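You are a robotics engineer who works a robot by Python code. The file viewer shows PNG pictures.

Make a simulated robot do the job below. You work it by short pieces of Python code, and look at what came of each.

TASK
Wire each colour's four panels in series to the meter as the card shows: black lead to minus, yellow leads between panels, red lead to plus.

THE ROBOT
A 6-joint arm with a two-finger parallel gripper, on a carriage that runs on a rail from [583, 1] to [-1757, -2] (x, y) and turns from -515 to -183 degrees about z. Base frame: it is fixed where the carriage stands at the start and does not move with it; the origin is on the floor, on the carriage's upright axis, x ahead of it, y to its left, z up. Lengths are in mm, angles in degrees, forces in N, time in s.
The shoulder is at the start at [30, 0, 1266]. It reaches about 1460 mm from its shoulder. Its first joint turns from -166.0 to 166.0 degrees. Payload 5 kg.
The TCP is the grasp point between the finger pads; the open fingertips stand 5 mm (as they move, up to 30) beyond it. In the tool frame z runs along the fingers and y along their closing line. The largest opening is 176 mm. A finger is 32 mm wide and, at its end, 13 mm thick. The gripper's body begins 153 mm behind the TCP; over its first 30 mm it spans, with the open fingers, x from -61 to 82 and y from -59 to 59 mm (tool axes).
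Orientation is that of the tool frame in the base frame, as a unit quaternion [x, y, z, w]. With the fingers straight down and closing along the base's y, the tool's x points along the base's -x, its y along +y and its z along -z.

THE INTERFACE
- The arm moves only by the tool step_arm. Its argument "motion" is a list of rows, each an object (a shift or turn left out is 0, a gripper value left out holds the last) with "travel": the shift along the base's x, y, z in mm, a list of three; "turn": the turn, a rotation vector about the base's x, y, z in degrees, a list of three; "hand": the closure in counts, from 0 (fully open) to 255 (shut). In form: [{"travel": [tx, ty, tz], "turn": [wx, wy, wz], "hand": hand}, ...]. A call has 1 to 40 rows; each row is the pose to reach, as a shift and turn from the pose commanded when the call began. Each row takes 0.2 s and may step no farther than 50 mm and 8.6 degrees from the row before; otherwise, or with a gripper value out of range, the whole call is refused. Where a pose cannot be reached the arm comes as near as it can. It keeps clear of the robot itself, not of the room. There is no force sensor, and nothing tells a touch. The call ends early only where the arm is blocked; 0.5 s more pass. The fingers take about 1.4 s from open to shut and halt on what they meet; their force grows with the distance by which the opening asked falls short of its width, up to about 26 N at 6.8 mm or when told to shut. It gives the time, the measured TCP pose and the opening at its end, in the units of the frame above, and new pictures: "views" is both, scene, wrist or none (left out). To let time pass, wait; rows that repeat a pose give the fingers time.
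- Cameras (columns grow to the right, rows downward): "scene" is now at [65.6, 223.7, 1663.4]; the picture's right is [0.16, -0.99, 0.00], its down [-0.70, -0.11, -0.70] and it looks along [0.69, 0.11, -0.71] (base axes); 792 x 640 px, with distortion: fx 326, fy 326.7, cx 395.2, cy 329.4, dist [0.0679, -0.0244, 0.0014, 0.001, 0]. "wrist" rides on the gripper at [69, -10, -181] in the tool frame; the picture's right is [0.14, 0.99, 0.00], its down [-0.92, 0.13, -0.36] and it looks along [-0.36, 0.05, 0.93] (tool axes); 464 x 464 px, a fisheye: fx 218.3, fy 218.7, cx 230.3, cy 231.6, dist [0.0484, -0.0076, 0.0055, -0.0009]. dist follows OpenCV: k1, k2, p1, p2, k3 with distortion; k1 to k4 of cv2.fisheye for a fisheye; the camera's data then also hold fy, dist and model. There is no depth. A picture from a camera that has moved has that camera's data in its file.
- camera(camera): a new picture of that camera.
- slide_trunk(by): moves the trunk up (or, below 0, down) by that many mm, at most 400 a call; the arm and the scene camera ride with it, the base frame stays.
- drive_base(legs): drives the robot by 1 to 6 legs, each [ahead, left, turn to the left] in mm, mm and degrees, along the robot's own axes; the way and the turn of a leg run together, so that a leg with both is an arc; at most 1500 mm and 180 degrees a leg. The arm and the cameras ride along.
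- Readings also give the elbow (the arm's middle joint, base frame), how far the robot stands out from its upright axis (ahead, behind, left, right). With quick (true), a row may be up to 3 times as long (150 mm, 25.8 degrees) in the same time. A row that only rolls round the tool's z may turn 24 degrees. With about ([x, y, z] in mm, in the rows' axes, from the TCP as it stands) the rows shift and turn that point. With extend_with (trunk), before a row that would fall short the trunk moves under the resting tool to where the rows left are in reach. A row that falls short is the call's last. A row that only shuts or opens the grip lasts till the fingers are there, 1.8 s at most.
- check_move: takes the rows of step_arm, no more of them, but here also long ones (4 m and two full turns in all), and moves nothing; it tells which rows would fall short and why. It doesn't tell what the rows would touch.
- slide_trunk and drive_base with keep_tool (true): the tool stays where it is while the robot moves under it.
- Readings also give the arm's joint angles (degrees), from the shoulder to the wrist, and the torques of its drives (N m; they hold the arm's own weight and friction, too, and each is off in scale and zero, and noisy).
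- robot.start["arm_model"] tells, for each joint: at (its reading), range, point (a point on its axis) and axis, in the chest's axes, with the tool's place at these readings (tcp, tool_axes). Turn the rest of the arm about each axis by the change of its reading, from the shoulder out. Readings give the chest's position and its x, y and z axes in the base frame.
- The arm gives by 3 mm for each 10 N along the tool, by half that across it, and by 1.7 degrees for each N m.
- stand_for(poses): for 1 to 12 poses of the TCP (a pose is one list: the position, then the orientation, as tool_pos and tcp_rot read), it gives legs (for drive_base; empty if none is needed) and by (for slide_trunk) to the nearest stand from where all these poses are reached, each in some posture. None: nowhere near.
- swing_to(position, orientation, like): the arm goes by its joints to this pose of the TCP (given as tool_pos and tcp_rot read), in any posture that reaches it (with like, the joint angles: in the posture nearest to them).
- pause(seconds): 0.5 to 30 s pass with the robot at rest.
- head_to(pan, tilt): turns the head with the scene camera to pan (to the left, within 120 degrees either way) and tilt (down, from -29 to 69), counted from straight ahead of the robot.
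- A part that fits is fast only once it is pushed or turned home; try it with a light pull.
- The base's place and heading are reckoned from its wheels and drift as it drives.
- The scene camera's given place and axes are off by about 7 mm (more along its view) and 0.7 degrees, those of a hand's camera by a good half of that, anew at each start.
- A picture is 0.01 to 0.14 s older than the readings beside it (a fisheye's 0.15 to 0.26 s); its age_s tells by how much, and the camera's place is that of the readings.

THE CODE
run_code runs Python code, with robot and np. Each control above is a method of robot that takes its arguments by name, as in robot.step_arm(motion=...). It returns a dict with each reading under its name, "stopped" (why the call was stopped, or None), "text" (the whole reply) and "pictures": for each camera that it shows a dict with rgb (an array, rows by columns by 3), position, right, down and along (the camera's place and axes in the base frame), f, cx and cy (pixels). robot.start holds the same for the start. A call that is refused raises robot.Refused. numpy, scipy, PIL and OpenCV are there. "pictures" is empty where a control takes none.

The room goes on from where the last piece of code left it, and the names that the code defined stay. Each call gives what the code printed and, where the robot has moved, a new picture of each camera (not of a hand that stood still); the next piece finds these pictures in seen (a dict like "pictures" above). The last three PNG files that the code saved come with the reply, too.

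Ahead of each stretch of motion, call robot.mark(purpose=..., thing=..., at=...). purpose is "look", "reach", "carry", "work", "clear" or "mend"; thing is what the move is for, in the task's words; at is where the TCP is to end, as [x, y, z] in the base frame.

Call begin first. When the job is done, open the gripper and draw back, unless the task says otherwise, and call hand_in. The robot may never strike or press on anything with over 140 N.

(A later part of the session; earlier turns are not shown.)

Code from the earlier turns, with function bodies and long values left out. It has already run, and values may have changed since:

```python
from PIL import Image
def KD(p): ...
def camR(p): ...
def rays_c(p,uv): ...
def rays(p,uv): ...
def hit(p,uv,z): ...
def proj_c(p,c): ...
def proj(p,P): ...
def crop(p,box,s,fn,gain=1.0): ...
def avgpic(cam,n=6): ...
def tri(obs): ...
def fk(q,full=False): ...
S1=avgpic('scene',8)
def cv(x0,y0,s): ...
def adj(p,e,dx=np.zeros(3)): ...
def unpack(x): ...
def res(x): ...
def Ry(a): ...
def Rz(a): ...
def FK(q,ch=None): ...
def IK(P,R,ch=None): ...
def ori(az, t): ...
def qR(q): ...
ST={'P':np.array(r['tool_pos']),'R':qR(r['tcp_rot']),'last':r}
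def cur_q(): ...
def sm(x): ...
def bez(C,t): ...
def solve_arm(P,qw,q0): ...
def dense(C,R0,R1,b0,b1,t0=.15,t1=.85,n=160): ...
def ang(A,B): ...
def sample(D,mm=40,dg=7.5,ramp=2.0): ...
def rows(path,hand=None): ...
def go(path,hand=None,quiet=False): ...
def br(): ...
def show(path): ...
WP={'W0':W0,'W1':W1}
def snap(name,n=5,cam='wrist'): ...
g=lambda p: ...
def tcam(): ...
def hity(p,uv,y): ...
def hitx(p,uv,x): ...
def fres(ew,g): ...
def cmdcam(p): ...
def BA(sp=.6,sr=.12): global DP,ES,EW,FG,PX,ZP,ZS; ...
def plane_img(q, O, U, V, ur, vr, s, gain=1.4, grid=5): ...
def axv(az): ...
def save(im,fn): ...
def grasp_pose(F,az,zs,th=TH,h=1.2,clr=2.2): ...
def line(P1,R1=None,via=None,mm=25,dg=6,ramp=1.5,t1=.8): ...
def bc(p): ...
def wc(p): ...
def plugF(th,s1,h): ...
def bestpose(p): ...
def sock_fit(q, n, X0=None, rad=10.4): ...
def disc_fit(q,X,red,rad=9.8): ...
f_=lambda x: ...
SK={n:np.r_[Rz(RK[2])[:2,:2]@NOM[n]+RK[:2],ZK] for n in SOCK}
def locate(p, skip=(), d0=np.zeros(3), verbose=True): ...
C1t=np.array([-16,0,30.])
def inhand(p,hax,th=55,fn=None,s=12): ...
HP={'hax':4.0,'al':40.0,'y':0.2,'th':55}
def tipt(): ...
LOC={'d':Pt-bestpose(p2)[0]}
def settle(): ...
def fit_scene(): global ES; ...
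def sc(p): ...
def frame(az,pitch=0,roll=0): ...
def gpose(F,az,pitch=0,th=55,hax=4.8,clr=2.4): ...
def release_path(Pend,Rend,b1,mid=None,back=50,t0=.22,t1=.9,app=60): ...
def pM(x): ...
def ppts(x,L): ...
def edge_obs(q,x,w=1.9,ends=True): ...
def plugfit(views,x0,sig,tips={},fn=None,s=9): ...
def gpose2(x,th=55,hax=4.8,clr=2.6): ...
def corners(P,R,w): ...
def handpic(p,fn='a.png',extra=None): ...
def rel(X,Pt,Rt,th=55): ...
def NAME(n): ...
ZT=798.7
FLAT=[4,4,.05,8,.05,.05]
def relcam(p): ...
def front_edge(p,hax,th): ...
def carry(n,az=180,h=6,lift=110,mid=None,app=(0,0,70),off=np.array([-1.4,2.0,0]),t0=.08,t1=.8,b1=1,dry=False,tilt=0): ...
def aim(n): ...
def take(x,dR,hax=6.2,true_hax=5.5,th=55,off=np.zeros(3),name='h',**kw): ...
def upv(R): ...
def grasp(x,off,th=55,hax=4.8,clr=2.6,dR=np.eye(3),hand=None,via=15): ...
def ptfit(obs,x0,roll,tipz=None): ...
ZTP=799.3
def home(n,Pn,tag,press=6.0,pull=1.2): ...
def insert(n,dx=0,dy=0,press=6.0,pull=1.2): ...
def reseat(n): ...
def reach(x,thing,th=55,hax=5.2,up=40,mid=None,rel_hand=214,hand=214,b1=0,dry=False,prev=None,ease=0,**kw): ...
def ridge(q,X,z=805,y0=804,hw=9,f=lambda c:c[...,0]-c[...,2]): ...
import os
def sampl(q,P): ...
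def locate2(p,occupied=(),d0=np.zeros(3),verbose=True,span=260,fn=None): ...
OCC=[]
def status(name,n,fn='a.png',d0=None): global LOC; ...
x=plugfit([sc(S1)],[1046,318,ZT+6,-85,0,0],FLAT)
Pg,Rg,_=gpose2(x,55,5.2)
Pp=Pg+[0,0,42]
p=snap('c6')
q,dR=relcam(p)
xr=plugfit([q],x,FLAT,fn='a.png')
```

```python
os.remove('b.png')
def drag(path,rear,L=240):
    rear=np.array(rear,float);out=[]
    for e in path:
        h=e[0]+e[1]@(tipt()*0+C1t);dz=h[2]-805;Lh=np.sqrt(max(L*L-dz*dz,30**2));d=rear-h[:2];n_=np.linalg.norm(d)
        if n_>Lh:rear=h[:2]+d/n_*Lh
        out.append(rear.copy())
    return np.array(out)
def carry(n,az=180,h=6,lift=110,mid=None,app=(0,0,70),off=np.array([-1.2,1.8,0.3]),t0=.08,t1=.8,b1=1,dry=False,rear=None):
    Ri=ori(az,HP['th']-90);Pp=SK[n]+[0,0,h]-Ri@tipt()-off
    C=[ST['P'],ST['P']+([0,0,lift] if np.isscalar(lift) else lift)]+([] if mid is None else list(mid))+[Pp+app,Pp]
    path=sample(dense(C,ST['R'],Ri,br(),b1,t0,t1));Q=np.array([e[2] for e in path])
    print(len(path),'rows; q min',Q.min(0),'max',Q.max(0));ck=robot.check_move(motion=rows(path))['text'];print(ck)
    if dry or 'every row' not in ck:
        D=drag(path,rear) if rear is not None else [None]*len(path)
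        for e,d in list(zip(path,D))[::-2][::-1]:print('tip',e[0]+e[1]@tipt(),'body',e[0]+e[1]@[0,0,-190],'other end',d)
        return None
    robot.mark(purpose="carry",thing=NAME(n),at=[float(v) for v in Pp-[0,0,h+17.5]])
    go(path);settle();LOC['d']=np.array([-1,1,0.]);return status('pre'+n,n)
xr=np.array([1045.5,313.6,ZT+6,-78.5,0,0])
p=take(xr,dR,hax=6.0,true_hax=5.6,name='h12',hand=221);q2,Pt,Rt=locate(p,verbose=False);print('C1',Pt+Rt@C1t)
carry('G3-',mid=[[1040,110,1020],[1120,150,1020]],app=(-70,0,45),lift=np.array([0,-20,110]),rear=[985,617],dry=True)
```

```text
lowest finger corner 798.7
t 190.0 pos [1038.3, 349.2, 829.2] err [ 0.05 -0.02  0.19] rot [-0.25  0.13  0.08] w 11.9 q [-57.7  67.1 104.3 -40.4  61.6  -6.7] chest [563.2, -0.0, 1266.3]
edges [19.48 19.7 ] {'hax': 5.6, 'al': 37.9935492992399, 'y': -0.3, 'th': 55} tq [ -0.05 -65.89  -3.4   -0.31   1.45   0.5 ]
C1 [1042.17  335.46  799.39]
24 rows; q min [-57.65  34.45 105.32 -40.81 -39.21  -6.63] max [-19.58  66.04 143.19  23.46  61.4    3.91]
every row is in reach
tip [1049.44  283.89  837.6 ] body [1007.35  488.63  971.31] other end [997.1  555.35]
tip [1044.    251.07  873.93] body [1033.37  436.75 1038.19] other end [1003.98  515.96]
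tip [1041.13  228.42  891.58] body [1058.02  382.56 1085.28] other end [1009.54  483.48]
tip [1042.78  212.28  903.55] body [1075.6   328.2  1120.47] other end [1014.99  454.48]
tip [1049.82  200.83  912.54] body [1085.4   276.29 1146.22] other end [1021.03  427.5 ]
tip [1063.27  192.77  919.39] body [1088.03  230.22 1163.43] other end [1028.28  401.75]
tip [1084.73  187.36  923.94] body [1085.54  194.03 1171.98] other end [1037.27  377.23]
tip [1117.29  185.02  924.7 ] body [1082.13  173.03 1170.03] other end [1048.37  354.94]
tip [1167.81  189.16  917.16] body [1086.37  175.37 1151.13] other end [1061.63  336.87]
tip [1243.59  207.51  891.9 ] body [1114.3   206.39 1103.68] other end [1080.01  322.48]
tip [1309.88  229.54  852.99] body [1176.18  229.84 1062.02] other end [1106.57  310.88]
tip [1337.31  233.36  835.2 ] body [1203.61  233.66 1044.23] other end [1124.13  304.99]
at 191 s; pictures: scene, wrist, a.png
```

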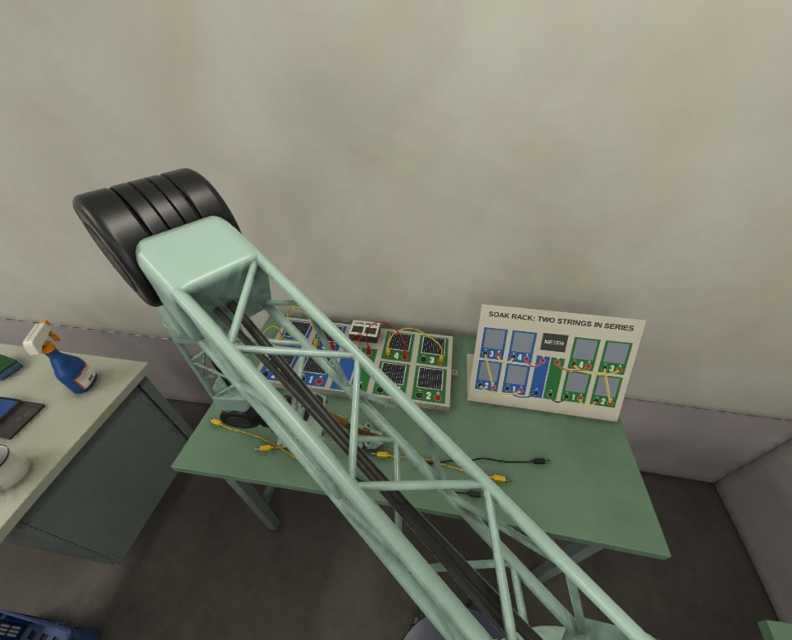

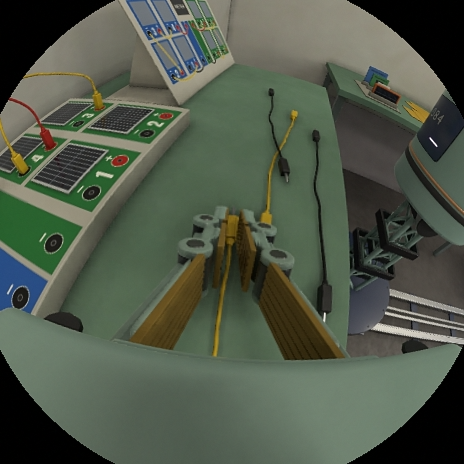

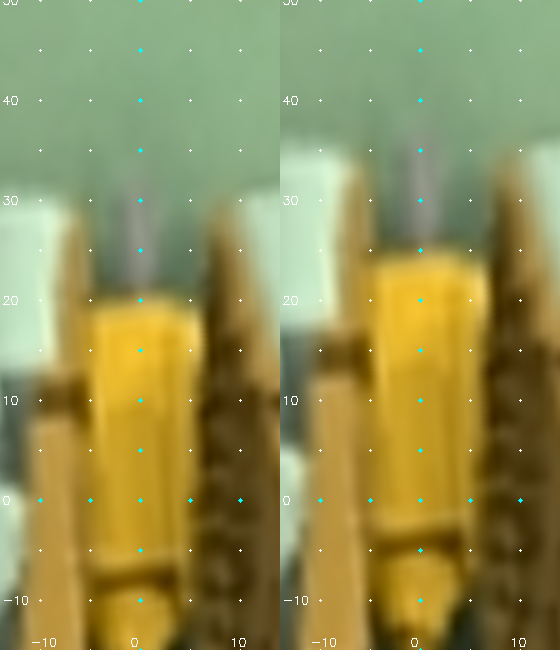

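```python
HP.update(y=0.1)
p=carry('G3-',mid=[[1050,120,1020],[1130,160,1020]],app=(-70,0,45),lift=np.array([5,-10,120]),h=7);aim('G3-')
Sx=avgpic('scene',4);crop(Sx,(240,380,440,490),5,'b.png',1.3)
```

```text
24 rows; q min [-57.67  34.47 105.18 -40.6  -38.85  -6.97] max [-20.05  66.05 142.45  23.46  61.73   3.59]
every row is in reach
t 195.7 pos [1313.0, 232.8, 889.5] err [ 0.41 -0.46 -0.09] rot [-0.21 -0.02  0.29] w 11.9 q [-24.   51.7 128.8  23.8 -35.5  -0.2] chest [563.3, -0.0, 1266.3]
preG3- tip-socket [ 0.28 -0.43  6.99] tool-cmd [-1.2   1.44  0.16] read-cmd [ 0.11 -0.26  0.01] rot [-0.22 -0.31  0.31] w 11.9 tq [  1.   -60.05  -3.34  -0.15  -1.79   0.38]
socket seen off by [-0.17 -0.39  0.  ] 10.9 0.25
at 196 s; pictures: scene, wrist, a.png, b.png
```

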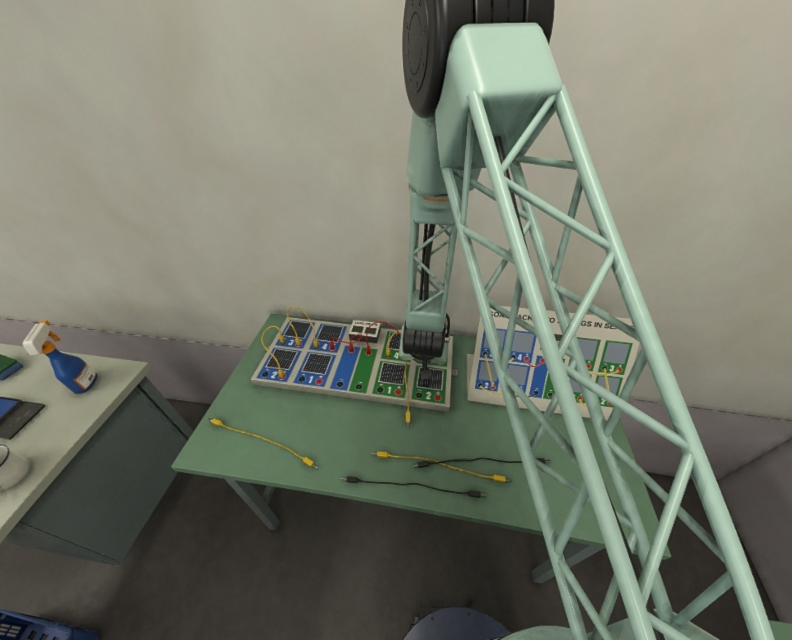

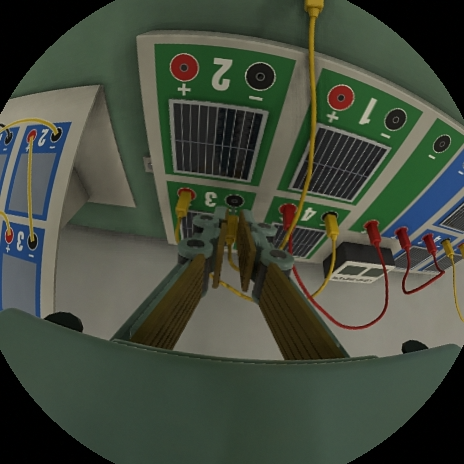

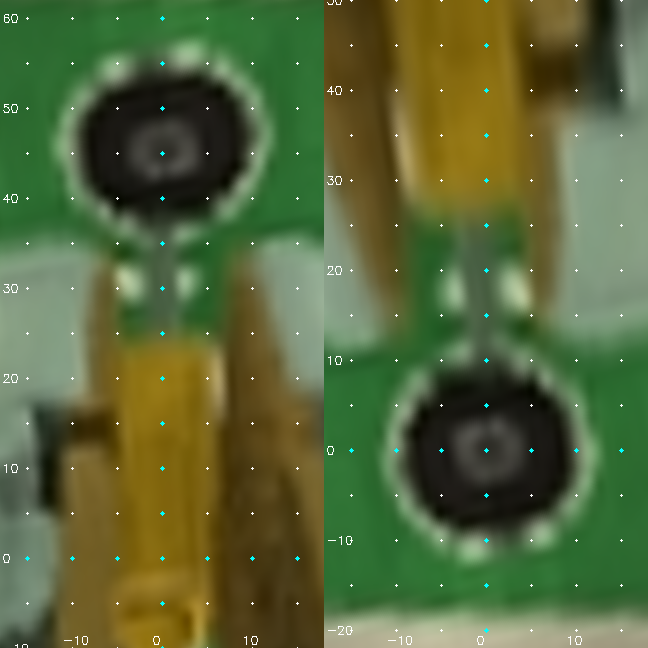

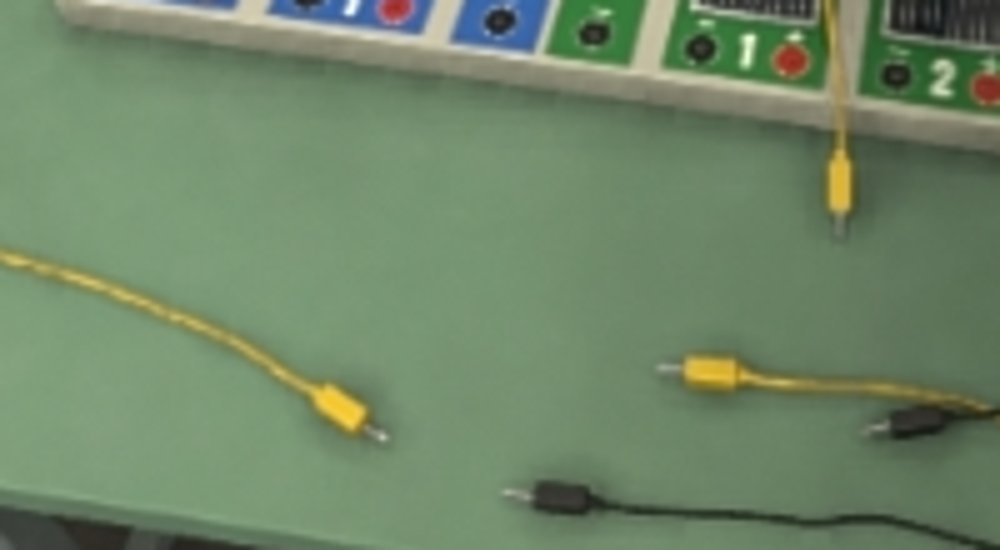

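```python
HP.update(y=0.2)
ok=insert('G3-',*aim('G3-'),press=7)
Sx=avgpic('scene',6);crop(Sx,(385,390,435,440),12,'b.png',1.3);qP=locate(WP['preG3-'],verbose=False,d0=np.array([-1,1,0.]))[0];crop(qP,(295,0,335,40),10,'c.png',1.4)
```

```text
socket seen off by [-0.17 -0.39  0.  ] 10.9 0.25
G3-_10_a tip-socket [ 0.27  0.04 -4.84] tool-cmd [-0.79  1.86 -0.19] read-cmd [-0.34 -0.01 -0.9 ] rot [-0.22 -0.34  0.33] w 11.9 tq [  1.22 -59.43  -2.72   0.01  -1.85   0.45]
G3-_10_b tip-socket [  0.66   0.04 -17.86] tool-cmd [-1.25  1.67  6.48] read-cmd [-0.14  0.59  7.4 ] rot [-0.07 -1.25  0.44] w 11.9 tq [  2.27 -43.77   3.18   0.46   2.43   0.5 ]
G3-_10_c tip-socket [  0.51   0.04 -17.79] tool-cmd [-0.74  1.76 -1.07] read-cmd [ 1.66  1.19 -1.83] rot [-0.14 -0.54  0.38] w 11.9 tq [  1.01 -58.99  -0.55   0.04  -1.25   0.54]
HOLDS 17.86 17.79
at 201 s; pictures: scene, wrist, a.png, b.png, c.png
```

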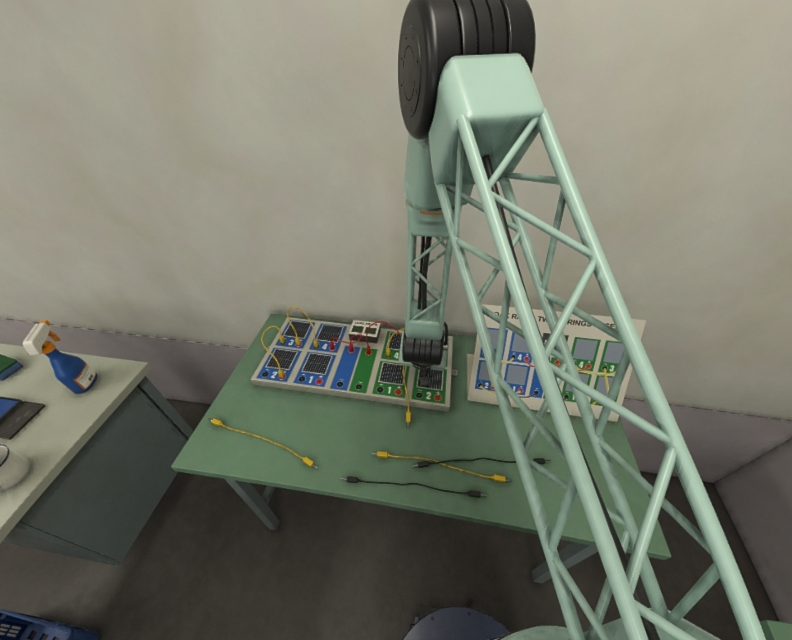

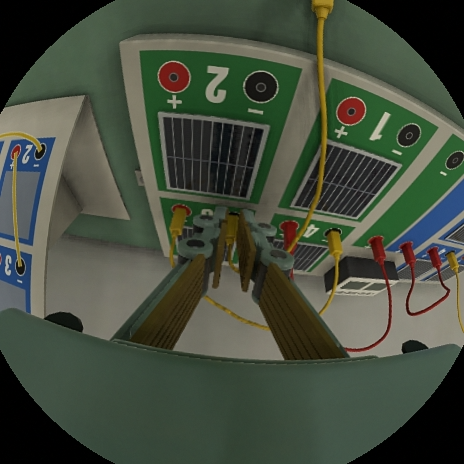

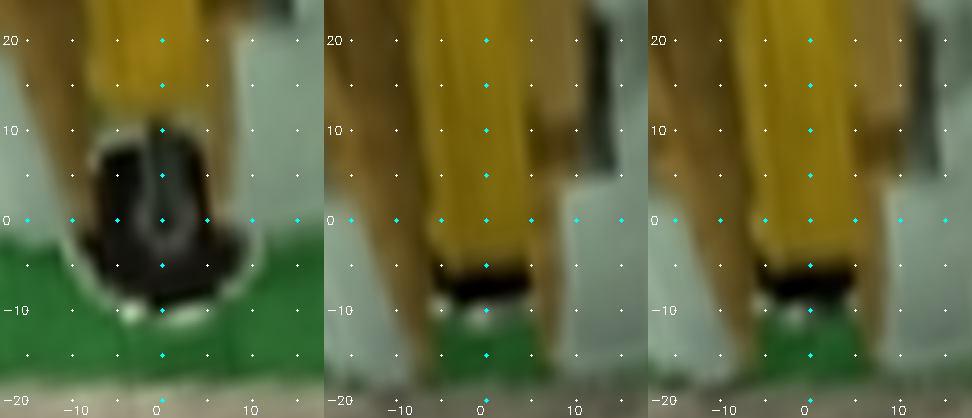

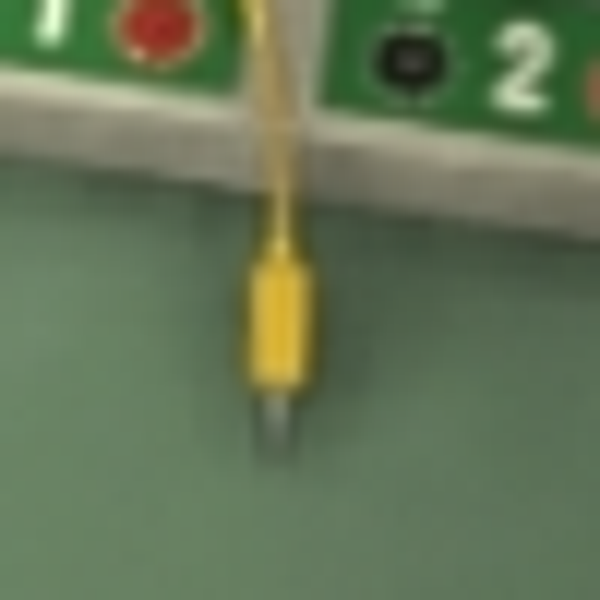

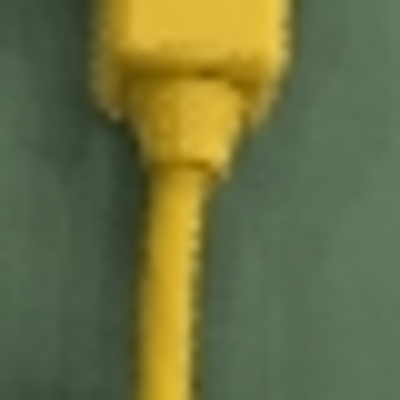

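```python
s2=cv(385,390,12);s3=cv(295,0,10)
oG=(qP,{'rel':s3(182,165),'rt':s3(190,62)});oS=(sc(Sx),{'tip':s2(276,455),'rel':s2(281,238)})
x=ptfit([oG,oS],np.array([1125,260,809,184,27,0.]),-10,tipz=ZTP+1.8)
reach(x,"yellow lead, second plug",hax=6,prev="yellow plug in green panel 3 minus",mid=[[1200,240,960]],app=45,up=32)
p=snap('b7');Sx=avgpic('scene',6);q,Pt,Rt=locate(p)
crop(p,(195,200,265,280),9,'b.png',1.4);crop(Sx,(385,390,435,440),12,'c.png',1.3)
```

```text
ptfit [1117.04  257.85  808.34  187.37   26.61  -10.  ] sd [0.69 0.65 0.72 1.53 2.39] res [-0.05 -0.03 -0.03 -0.04 -0.05 -1.05 -0.39  0.68 -0.03]
13 rows; q min [-24.82  42.46 106.71  14.89 -37.38  -8.82] max [-18.45  55.08 132.86  23.28  47.2    1.79] Pg [1139.17  256.45  846.03]
every row is in reach
t 205.3 pos [1141.2, 250.7, 877.2] err [ 1.   -0.89 -0.44] rot [-0.02  0.36  0.16] w 27.8 q [-18.7  55.2 106.2  15.   47.2  -8.8] chest [562.3, 1.1, 1267.0]
used {'BM-': ([-0.1, -0.0], np.float64(11.1)), 'G1+': ([0.1, -0.0], np.float64(10.7)), 'G2+': ([-0.0, 0.0], np.float64(10.8))} 
 tool-read [0.44 0.37 1.61] tool-cmd [1.23 0.78 1.69] rot-cmd [0.11 0.14 0.14]
at 206 s; pictures: scene, wrist, b.png, c.png
```

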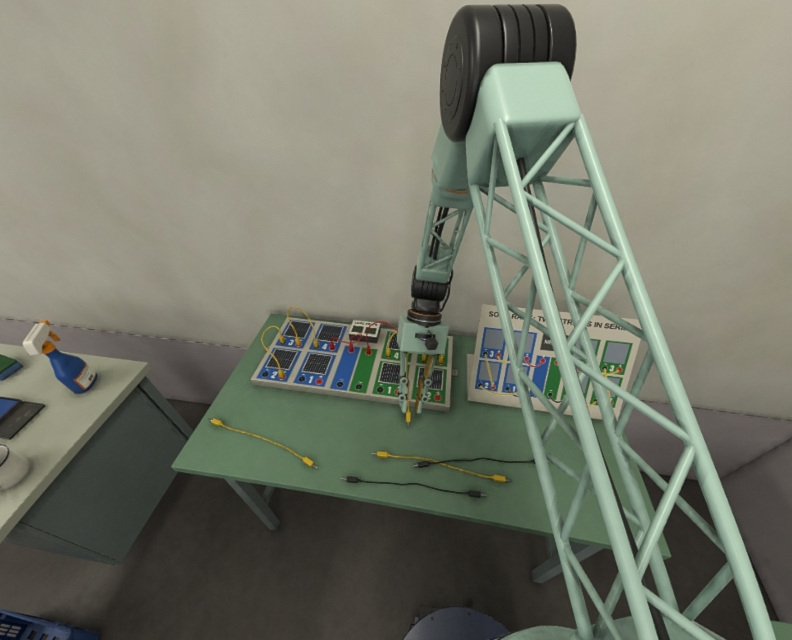

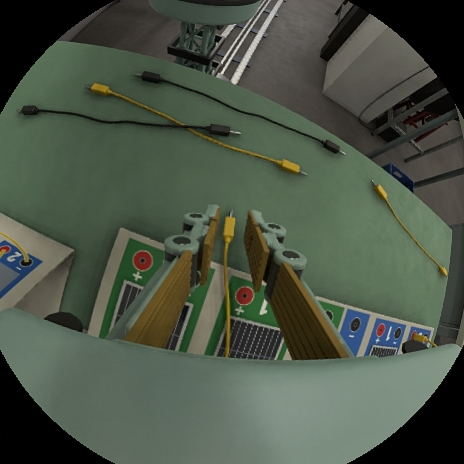

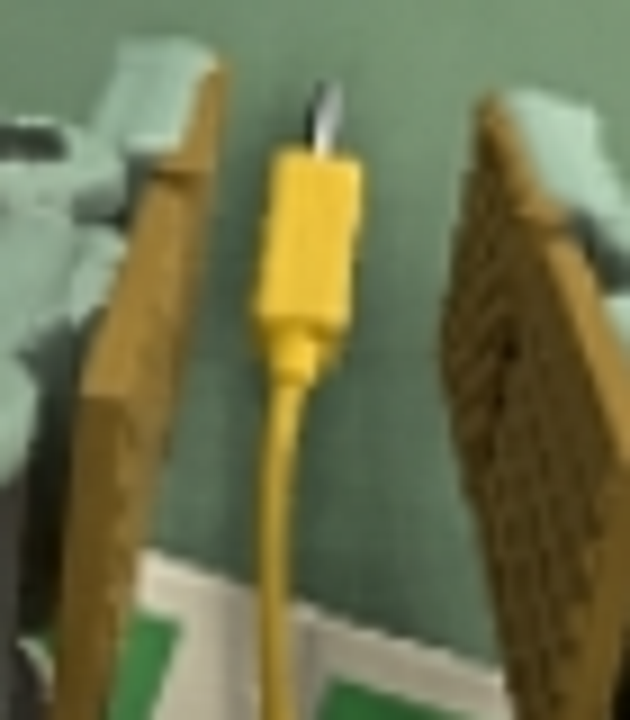

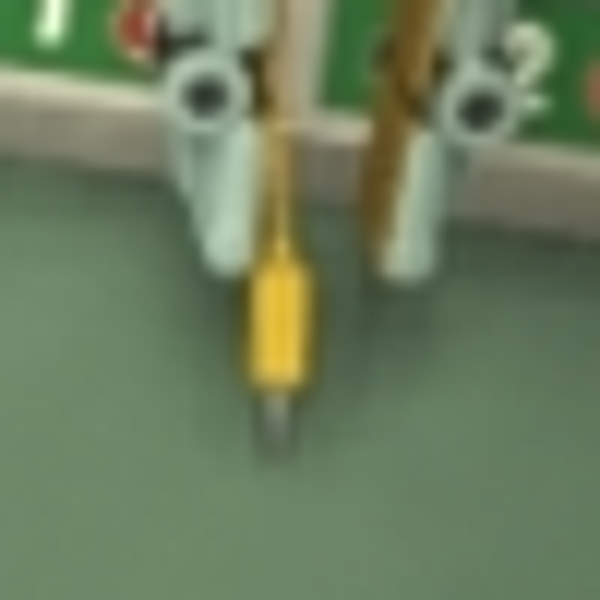

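```python
s4=cv(195,200,9)
ob=[(q,{'tip':s4(331,82),'rel':s4(293,381),'ft':s4(318,155),'rt':s4(303,319)}),oG,(sc(Sx),oS[1])]
xg=ptfit(ob,x,-11,tipz=ZTP+1.8);plugfit([q,sc(Sx)],xg,[3,3,.6,6,6,3],tips={0:s4(331,82),1:s2(276,455)},fn='a.png')
print(IK(SK['G2+']+[-22,0,37],ori(180,-35))[1])
```

```text
ptfit [1115.59  257.53  808.19  187.4    24.25  -11.  ] sd [0.3  0.25 0.62 0.65 1.06] res [-0.77  0.17  0.2  -1.05  0.86  1.4  -0.4   0.39  0.07 -0.48 -0.16  0.13  0.03 -0.45 -0.38  1.39  0.72]
plug [1115.06  257.54  808.12  186.07   25.52  -12.54] sd [0.21 0.15 0.56 0.49 1.22 0.9 ] shifts [-0.38  0.26 -0.11] rms 0.5
[-24.71  55.97 146.11  16.81 -55.73  10.92]
at 206 s; pictures: a.png
```

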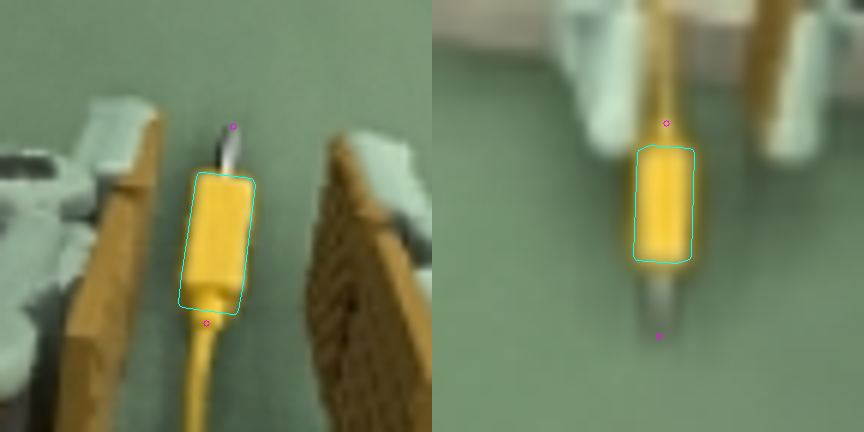

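```python
xg=np.array([1115.4,257.5,808.2,186.7,24.8,-11.5])
p=take(xg,Rt@ST['R'].T,hax=6.4,true_hax=5.9,off=Pt-ST['P'],name='h13',via=10)
q2,Pt,Rt=locate(p,d0=np.array([0,0,.5]),verbose=False);print(rel(ppts(xg,[[18,0,0]])[0],Pt,Rt),rel(xg[:3],Pt,Rt));handpic(p,'c.png')
if 11.3<p['w']<12.9:
    p=carry('G2+',az=157,mid=[[1150,210,950]],app=(-10,5,60),lift=100,h=7)
```

```text
lowest finger corner 806.4278348100329
t 207.4 pos [1138.0, 254.5, 843.2] err [ 0.26 -0.19  0.17] rot [ 0.15 -0.22 -0.05] w 12.0 q [-18.3  58.6 104.9  17.1  46.6 -11. ] chest [562.3, 1.0, 1266.9]
edges [21.03 21.62] {'hax': 5.9, 'al': 39.72527577877025, 'y': -0.3, 'th': 55} tq [  0.05 -66.4   -6.4    0.11   1.65   0.47]
[38.01  7.13 -0.03] [20.01  7.02  0.01]
14 rows; q min [-33.99  40.59 105.3   16.86 -42.88 -10.74] max [-17.54  57.68 141.55  47.23  47.2   14.84]
every row is in reach
t 211.2 pos [1176.1, 187.7, 891.7] err [1.03 0.81 0.38] rot [-0.33  0.05  0.28] w 12.0 q [-32.8  51.7 140.3  44.4 -42.8  14.2] chest [562.4, 0.9, 1266.9]
strip fit: px 5742 rms 0.78 tool-cmd [0.33 1.85 0.12] rot [-0.31  0.18  0.25]
preG2+ tip-socket [ 1.4  -0.15  6.81] tool-cmd [0.33 1.85 0.12] read-cmd [1.13 1.01 0.48] rot [-0.31  0.18  0.25] w 12.0 tq [  0.37 -54.81   1.08   0.18  -1.73   0.38]
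at 212 s; pictures: scene, wrist, c.png, a.png
```

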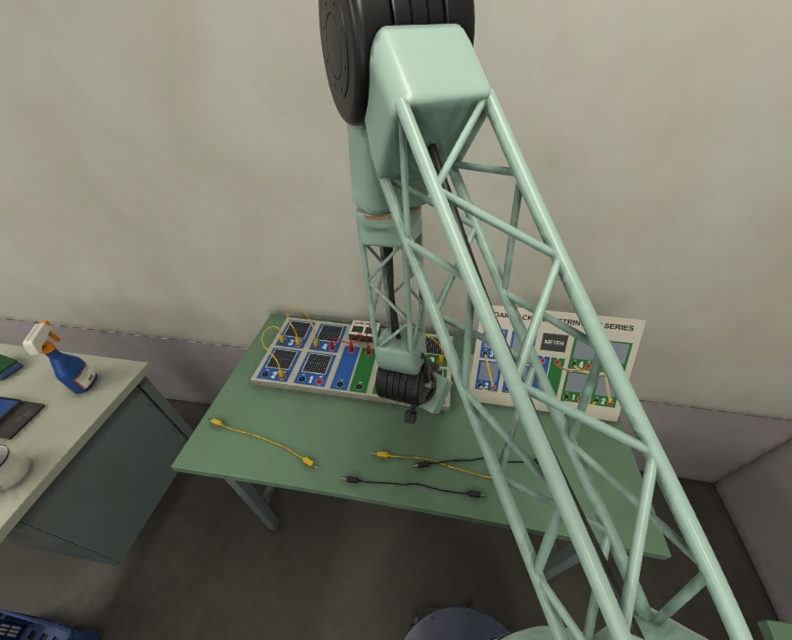

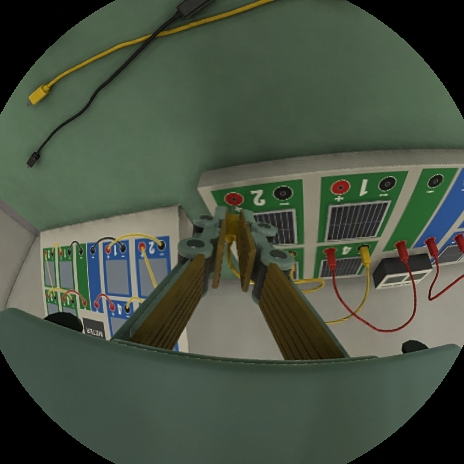

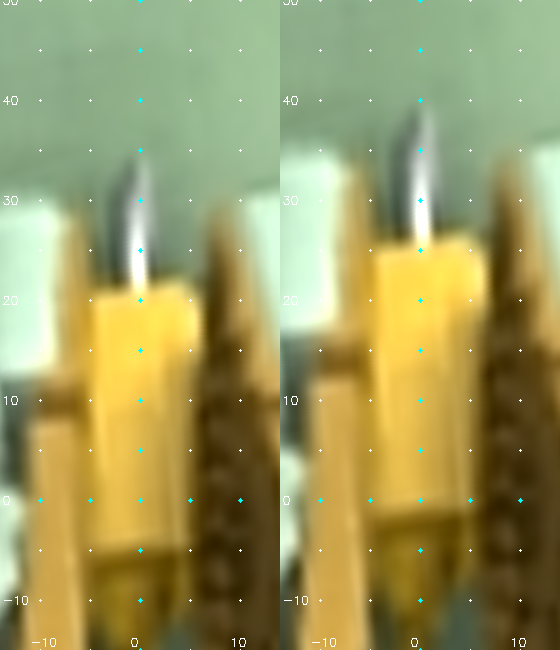

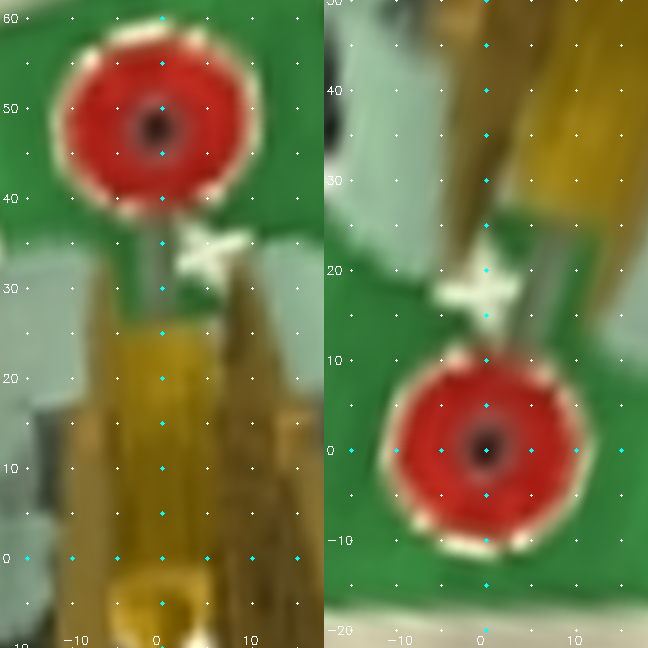

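```python
HP.update(hax=6.2,al=39.4,y=-0.4)
ok=insert('G2+',*aim('G2+'),press=6.5)
```

```text
socket seen off by [-0.15 -0.03  0.  ] 10.8 0.29
G2+_11_a tip-socket [ 0.14 -0.07 -4.64] tool-cmd [ 0.48  1.93 -0.1 ] read-cmd [ 1.47  0.82 -0.09] rot [-0.42  0.03  0.23] w 12.0 tq [ -0.8  -54.93   2.96   0.13  -1.25   0.44]
G2+_11_b tip-socket [  1.62  -0.32 -18.89] tool-cmd [1.15 1.72 4.92] read-cmd [1.87 1.32 4.61] rot [-0.52 -0.79  0.37] w 12.0 tq [ -1.17 -44.75   4.07  -1.13   2.45   0.49]
G2+_11_c tip-socket [  1.51  -0.25 -18.82] tool-cmd [ 1.44  1.71 -1.25] read-cmd [ 2.27  1.32 -1.5 ] rot [-0.43 -0.38  0.33] w 12.0 tq [ -2.48 -53.96   4.33  -0.7   -0.1    0.49]
HOLDS 18.89 18.82
at 216 s; pictures: scene, wrist, a.png
```

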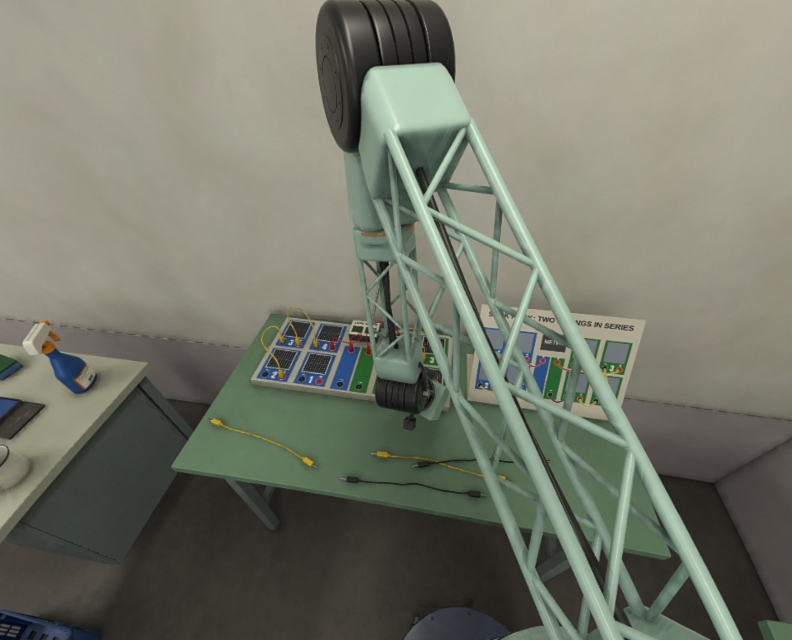

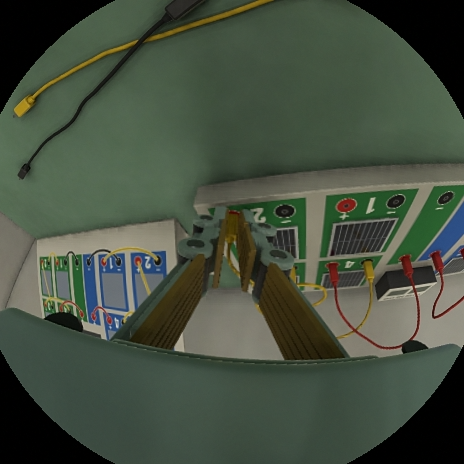

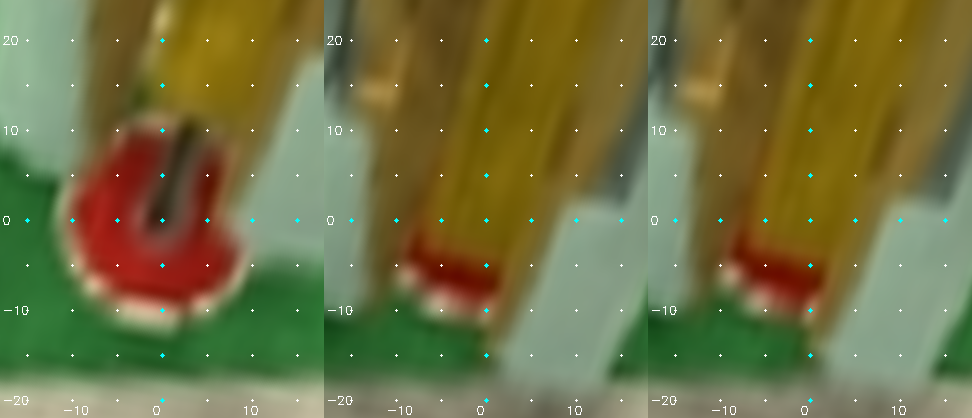

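```python
OCC.append('G2+')
x=plugfit([sc(S1)],[954,58,ZT+6,-86,0,0],FLAT)
reach(x,"black lead, first plug",prev="yellow plug in green panel 2 plus",mid=[[1030,150,950]],up=42,app=45,t0=.22)
p=snap('c7');q,dR=relcam(p);xr=plugfit([q],x,FLAT,fn='a.png');crop(p,(210,215,250,275),12,'b.png',2.0)
```

```text
plug [953.51  57.78 804.7  -86.68   0.     0.  ] sd [0.41 0.46 0.05 1.61 0.05 0.05] shifts [] rms 0.59
24 rows; q min [-47.04  39.98 133.98 -58.03 -44.25  14.99] max [-18.99  62.54 145.75  44.61  45.18  17.86] Pg [951.41  94.07 829.81]
every row is in reach
t 221.5 pos [951.3, 93.3, 872.2] err [-0.11 -0.77  0.39] rot [-0.08 -0.09  0.02] w 27.8 q [-47.   62.5 134.6 -58.1  44.6  17.9] chest [563.1, 0.2, 1264.9]
plug [952.52  56.35 804.7  -87.16  -0.    -0.01] sd [0.19 0.25 0.05 0.64 0.05 0.05] shifts [] rms 0.73
at 222 s; pictures: scene, wrist, a.png, b.png
```

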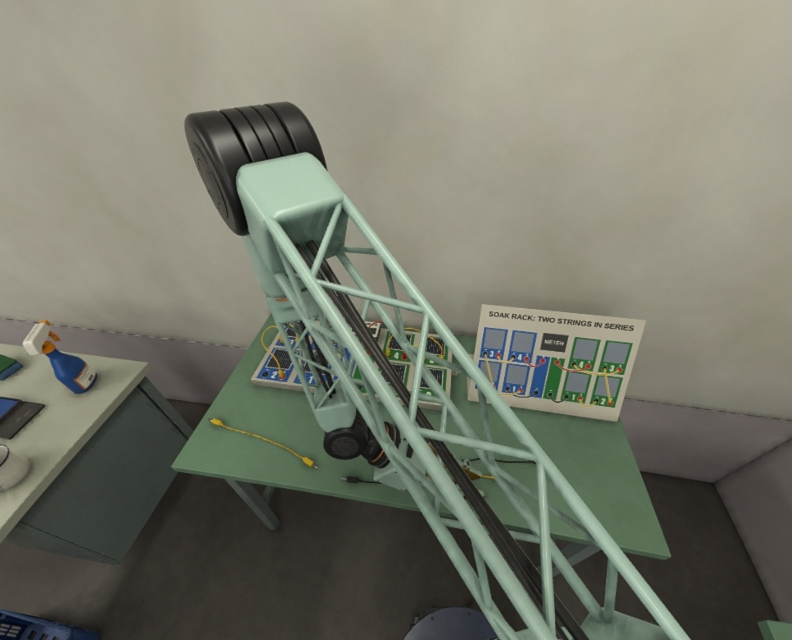

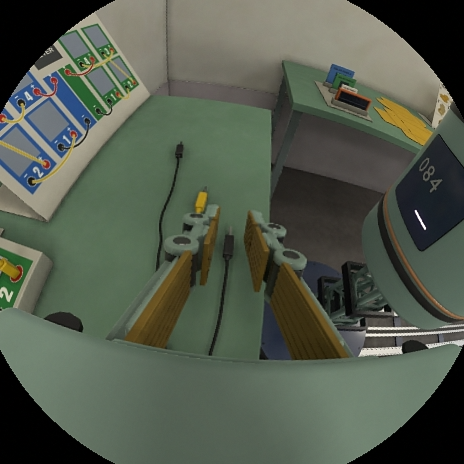

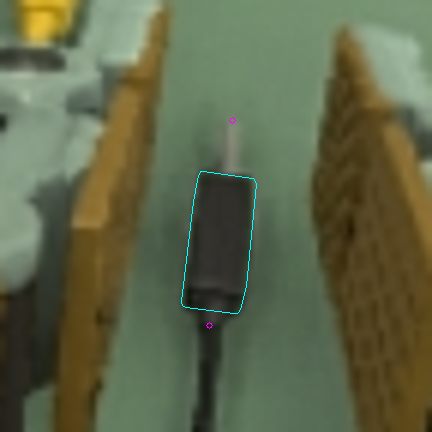

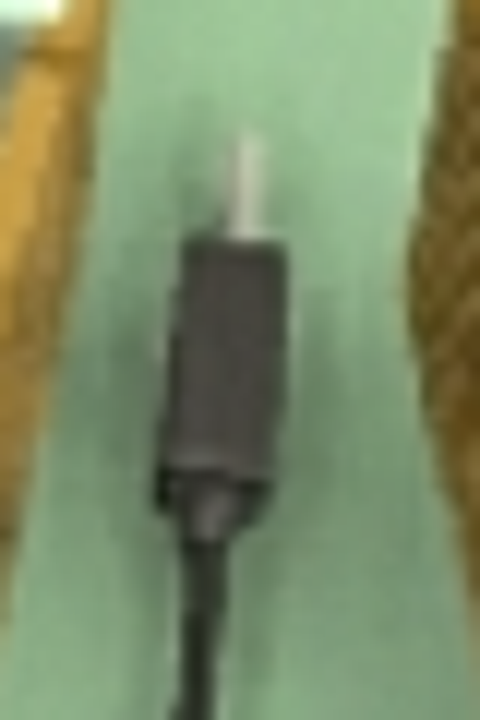

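```python
p=take(xr+[0.2,0,0,0,0,0],dR,hax=6.3,true_hax=5.6,name='h14')
def preview(n,rear,az=180,h=7,lift=110,mid=None,app=(0,0,70),t0=.08,t1=.8):
    Ri=ori(az,HP['th']-90);Pp=SK[n]+[0,0,h]-Ri@tipt()
    C=[ST['P'],ST['P']+([0,0,lift] if np.isscalar(lift) else lift)]+list(mid)+[Pp+app,Pp]
    path=sample(dense(C,ST['R'],Ri,br(),1,t0,t1));D=drag(path,rear);print('max J3',max(e[2][2] for e in path))
    for e,d in list(zip(path,D))[::-2][::-1]:
        h_=e[0]+e[1]@C1t;print('grip',h_,'body',e[0]+e[1]@[0,0,-190],'other end',d,'dist',round(np.linalg.norm(h_-np.r_[d,805])))
preview('BM-',[938,366],mid=[[1120,180,1050],[1160,400,1020]],lift=np.array([30,10,130]),app=(-15,-5,70))
```

```text
lowest finger corner 798.3951343027377
t 223.9 pos [951.8, 93.2, 828.9] err [0.87 0.54 0.19] rot [-0.27  0.    0.29] w 11.9 q [-46.9  67.1 132.1 -59.5  43.7  20. ] chest [562.9, 0.0, 1264.9]
edges [21.54 21.86] {'hax': 5.6, 'al': 40.10019891262036, 'y': -0.3, 'th': 55} tq [  0.31 -56.75   6.44   0.26   1.69   0.54]
max J3 135.9992142559177
grip [954.28  78.18 808.52] body [945.78 249.27 947.49] other end [940.73 317.77] dist 240
grip [975.54  90.85 858.06] body [ 972.71  255.78 1004.49] other end [940.73 317.77] dist 236
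grip [996.11 110.24 886.75] body [1008.33  249.41 1057.45] other end [940.73 317.77] dist 230
grip [1017.94  133.37  909.83] body [1037.58  240.62 1101.58] other end [940.73 317.77] dist 226
grip [1041.43  160.64  929.81] body [1059.92  232.13 1137.67] other end [940.73 317.77] dist 225
grip [1066.83  192.93  947.41] body [1074.92  227.93 1165.04] other end [940.73 317.77] dist 228
grip [1094.46  232.04  962.34] body [1082.23  233.99 1182.57] other end [940.73 317.77] dist 236
grip [1124.79  281.81  972.94] body [1081.28  260.18 1188.11] other end [956.41 314.1 ] dist 240
grip [1156.58  347.09  973.84] body [1071.    320.79 1175.43] other end [988.68 317.02] dist 240
grip [1181.4   417.26  956.24] body [1055.1   407.63 1136.83] other end [1017.04  329.44] dist 240
grip [1195.45  473.38  907.54] body [1056.15  473.38 1078.58] other end [1027.    336.59] dist 240
grip [1201.2   482.17  876.6 ] body [1061.91  482.17 1047.64] other end [1027.    336.59] dist 238
at 224 s; pictures: scene, wrist, a.png
```

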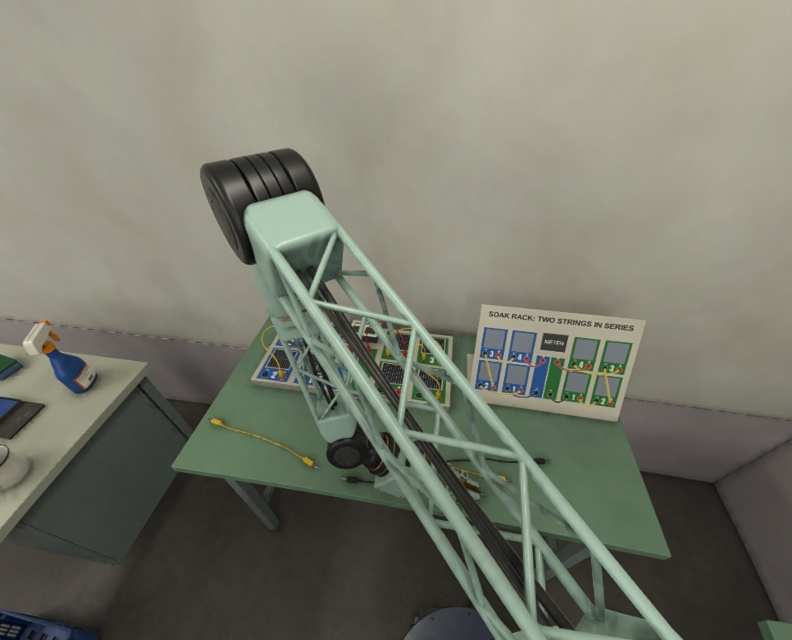

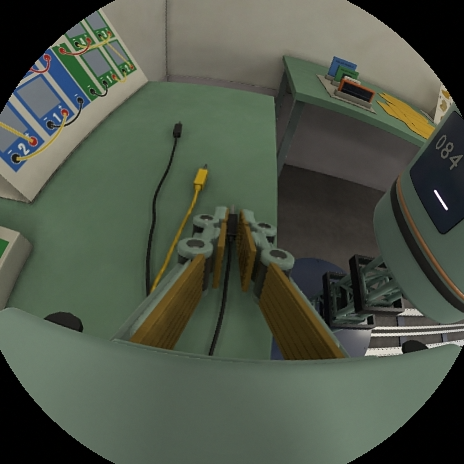

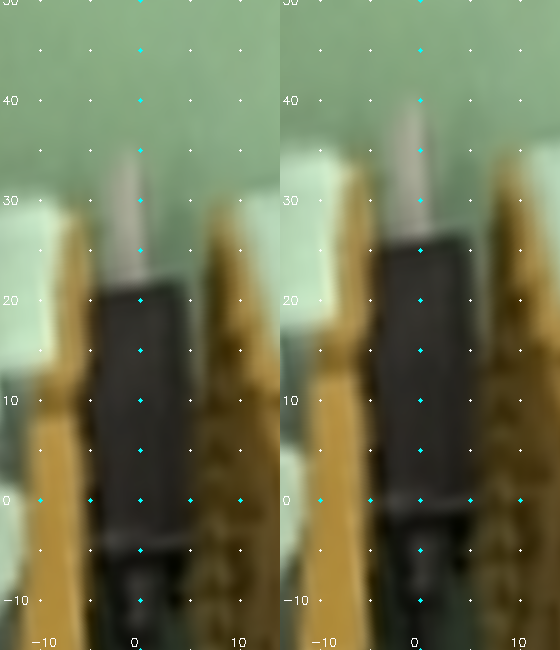

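```python
HP.update(y=-0.9)
p=carry('BM-',mid=[[1090,200,1020],[1120,430,990]],lift=np.array([25,20,130]),app=(-20,0,60),h=7)
Sx=avgpic('scene',4);crop(Sx,(300,420,420,500),6,'b.png',1.3)
```

```text
23 rows; q min [-51.68  35.46 124.01 -59.   -32.61  -7.24] max [-28.75  65.99 136.3   57.63  44.95  19.36]
every row is in reach
t 229.5 pos [1173.6, 480.5, 892.7] err [ 1.51 -0.47  1.  ] rot [-0.14 -0.17  0.07] w 11.9 q [-51.1  52.  123.9  56.1 -32.7  -6.3] chest [562.9, 0.1, 1265.0]
strip fit: px 6635 rms 1.18 tool-cmd [-0.41  0.6   0.91] rot [-0.08 -0.15  0.13]
preBM- tip-socket [ 0.94 -1.22  7.68] tool-cmd [-0.41  0.6   0.91] read-cmd [ 1.41 -0.47  0.9 ] rot [-0.08 -0.15  0.13] w 11.9 tq [  0.29 -60.48  -4.57  -0.14  -1.79   0.37]
at 230 s; pictures: scene, wrist, a.png, b.png
```

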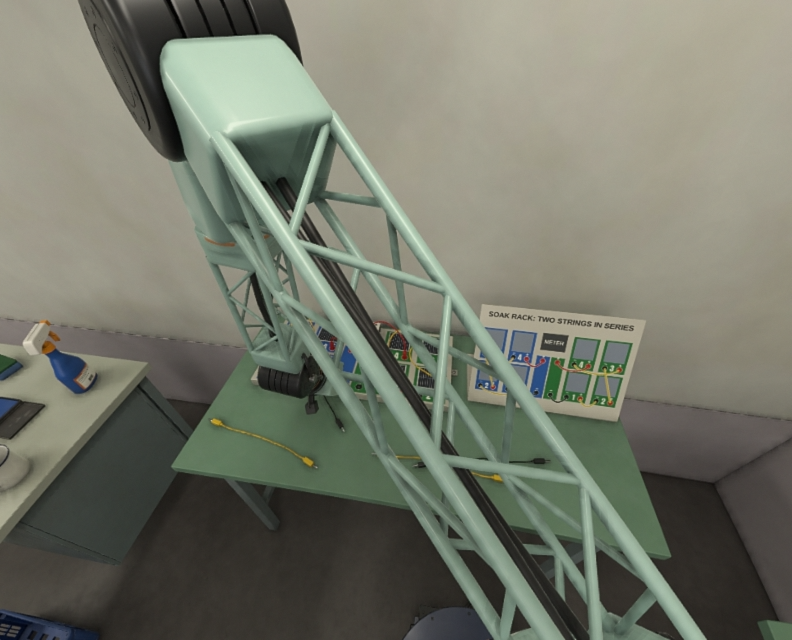

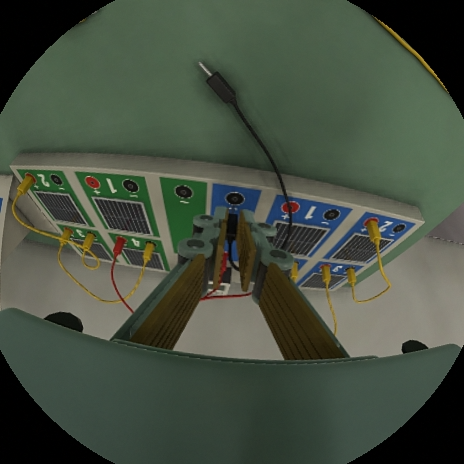

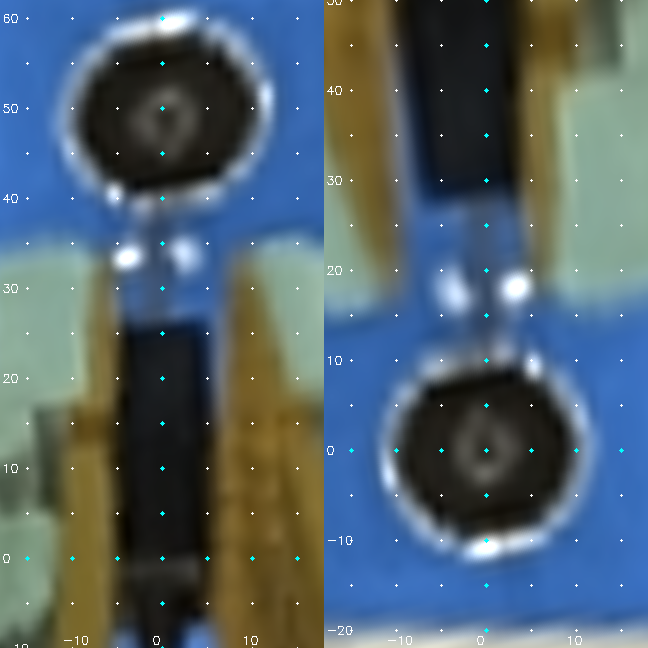

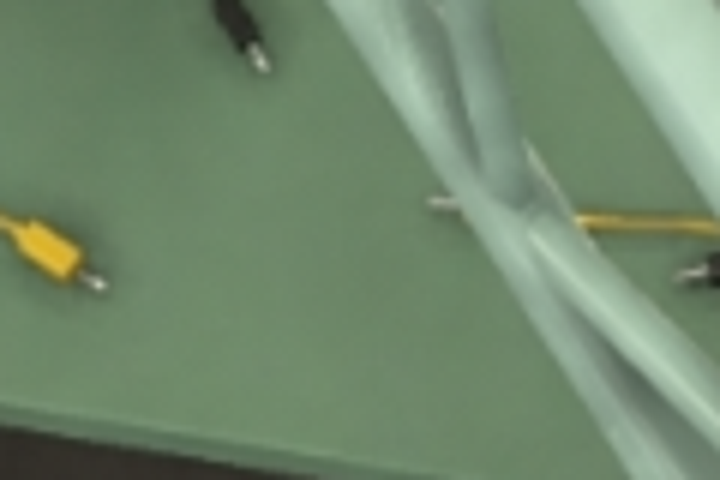

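```python
import inspect
p=WP['preBM-'];save(np.array(Image.fromarray(np.clip(p['rgb']*1.3,0,255).astype(np.uint8)).resize((928,928),Image.BICUBIC)),'b.png')
```

```text
at 230 s; pictures: b.png
```

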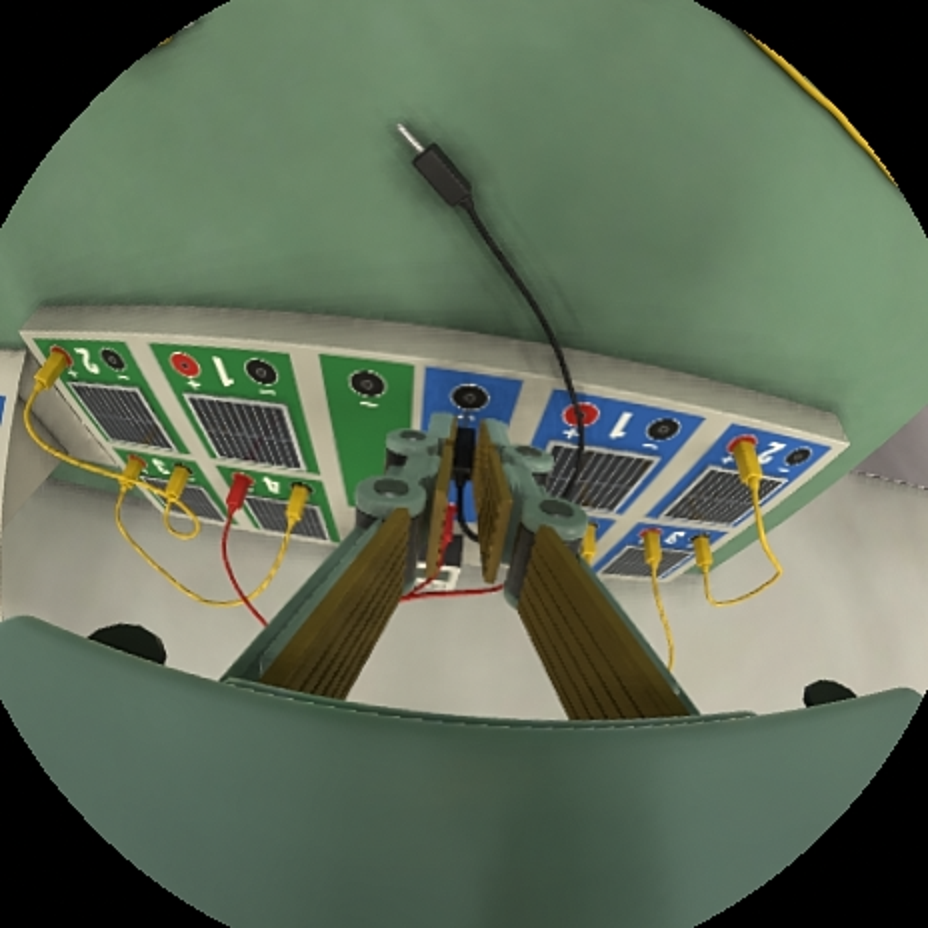

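```python
HP.update(y=-0.7); ok=insert('BM-',*aim('BM-'),press=6.5);print(ok)
```

```text
socket seen off by [-0.15 -0.02  0.  ] 10.9 0.17
BM-_12_a tip-socket [ 0.2  -0.17 -4.93] tool-cmd [-0.17  0.38  0.43] read-cmd [ 1.81 -1.17  0.38] rot [-0.02 -0.28  0.15] w 11.9 tq [  0.51 -59.48  -2.45  -0.07  -1.31   0.46]
BM-_12_b tip-socket [  0.72  -0.22 -17.8 ] tool-cmd [-0.51  0.55  6.76] read-cmd [ 2.71 -1.47  6.38] rot [-0.15 -1.16 -0.07] w 11.9 tq [ -1.59 -49.04  -1.1   -0.9    2.37   0.49]
BM-_12_c tip-socket [  0.65  -0.22 -17.73] tool-cmd [ 0.05  0.61 -0.37] read-cmd [ 0.91 -0.87 -0.71] rot [-0.24 -0.52  0.01] w 11.9 tq [ -2.22 -63.13  -4.43  -0.82  -1.34   0.55]
HOLDS 17.8 17.73
True
at 234 s; pictures: scene, wrist, a.png
```

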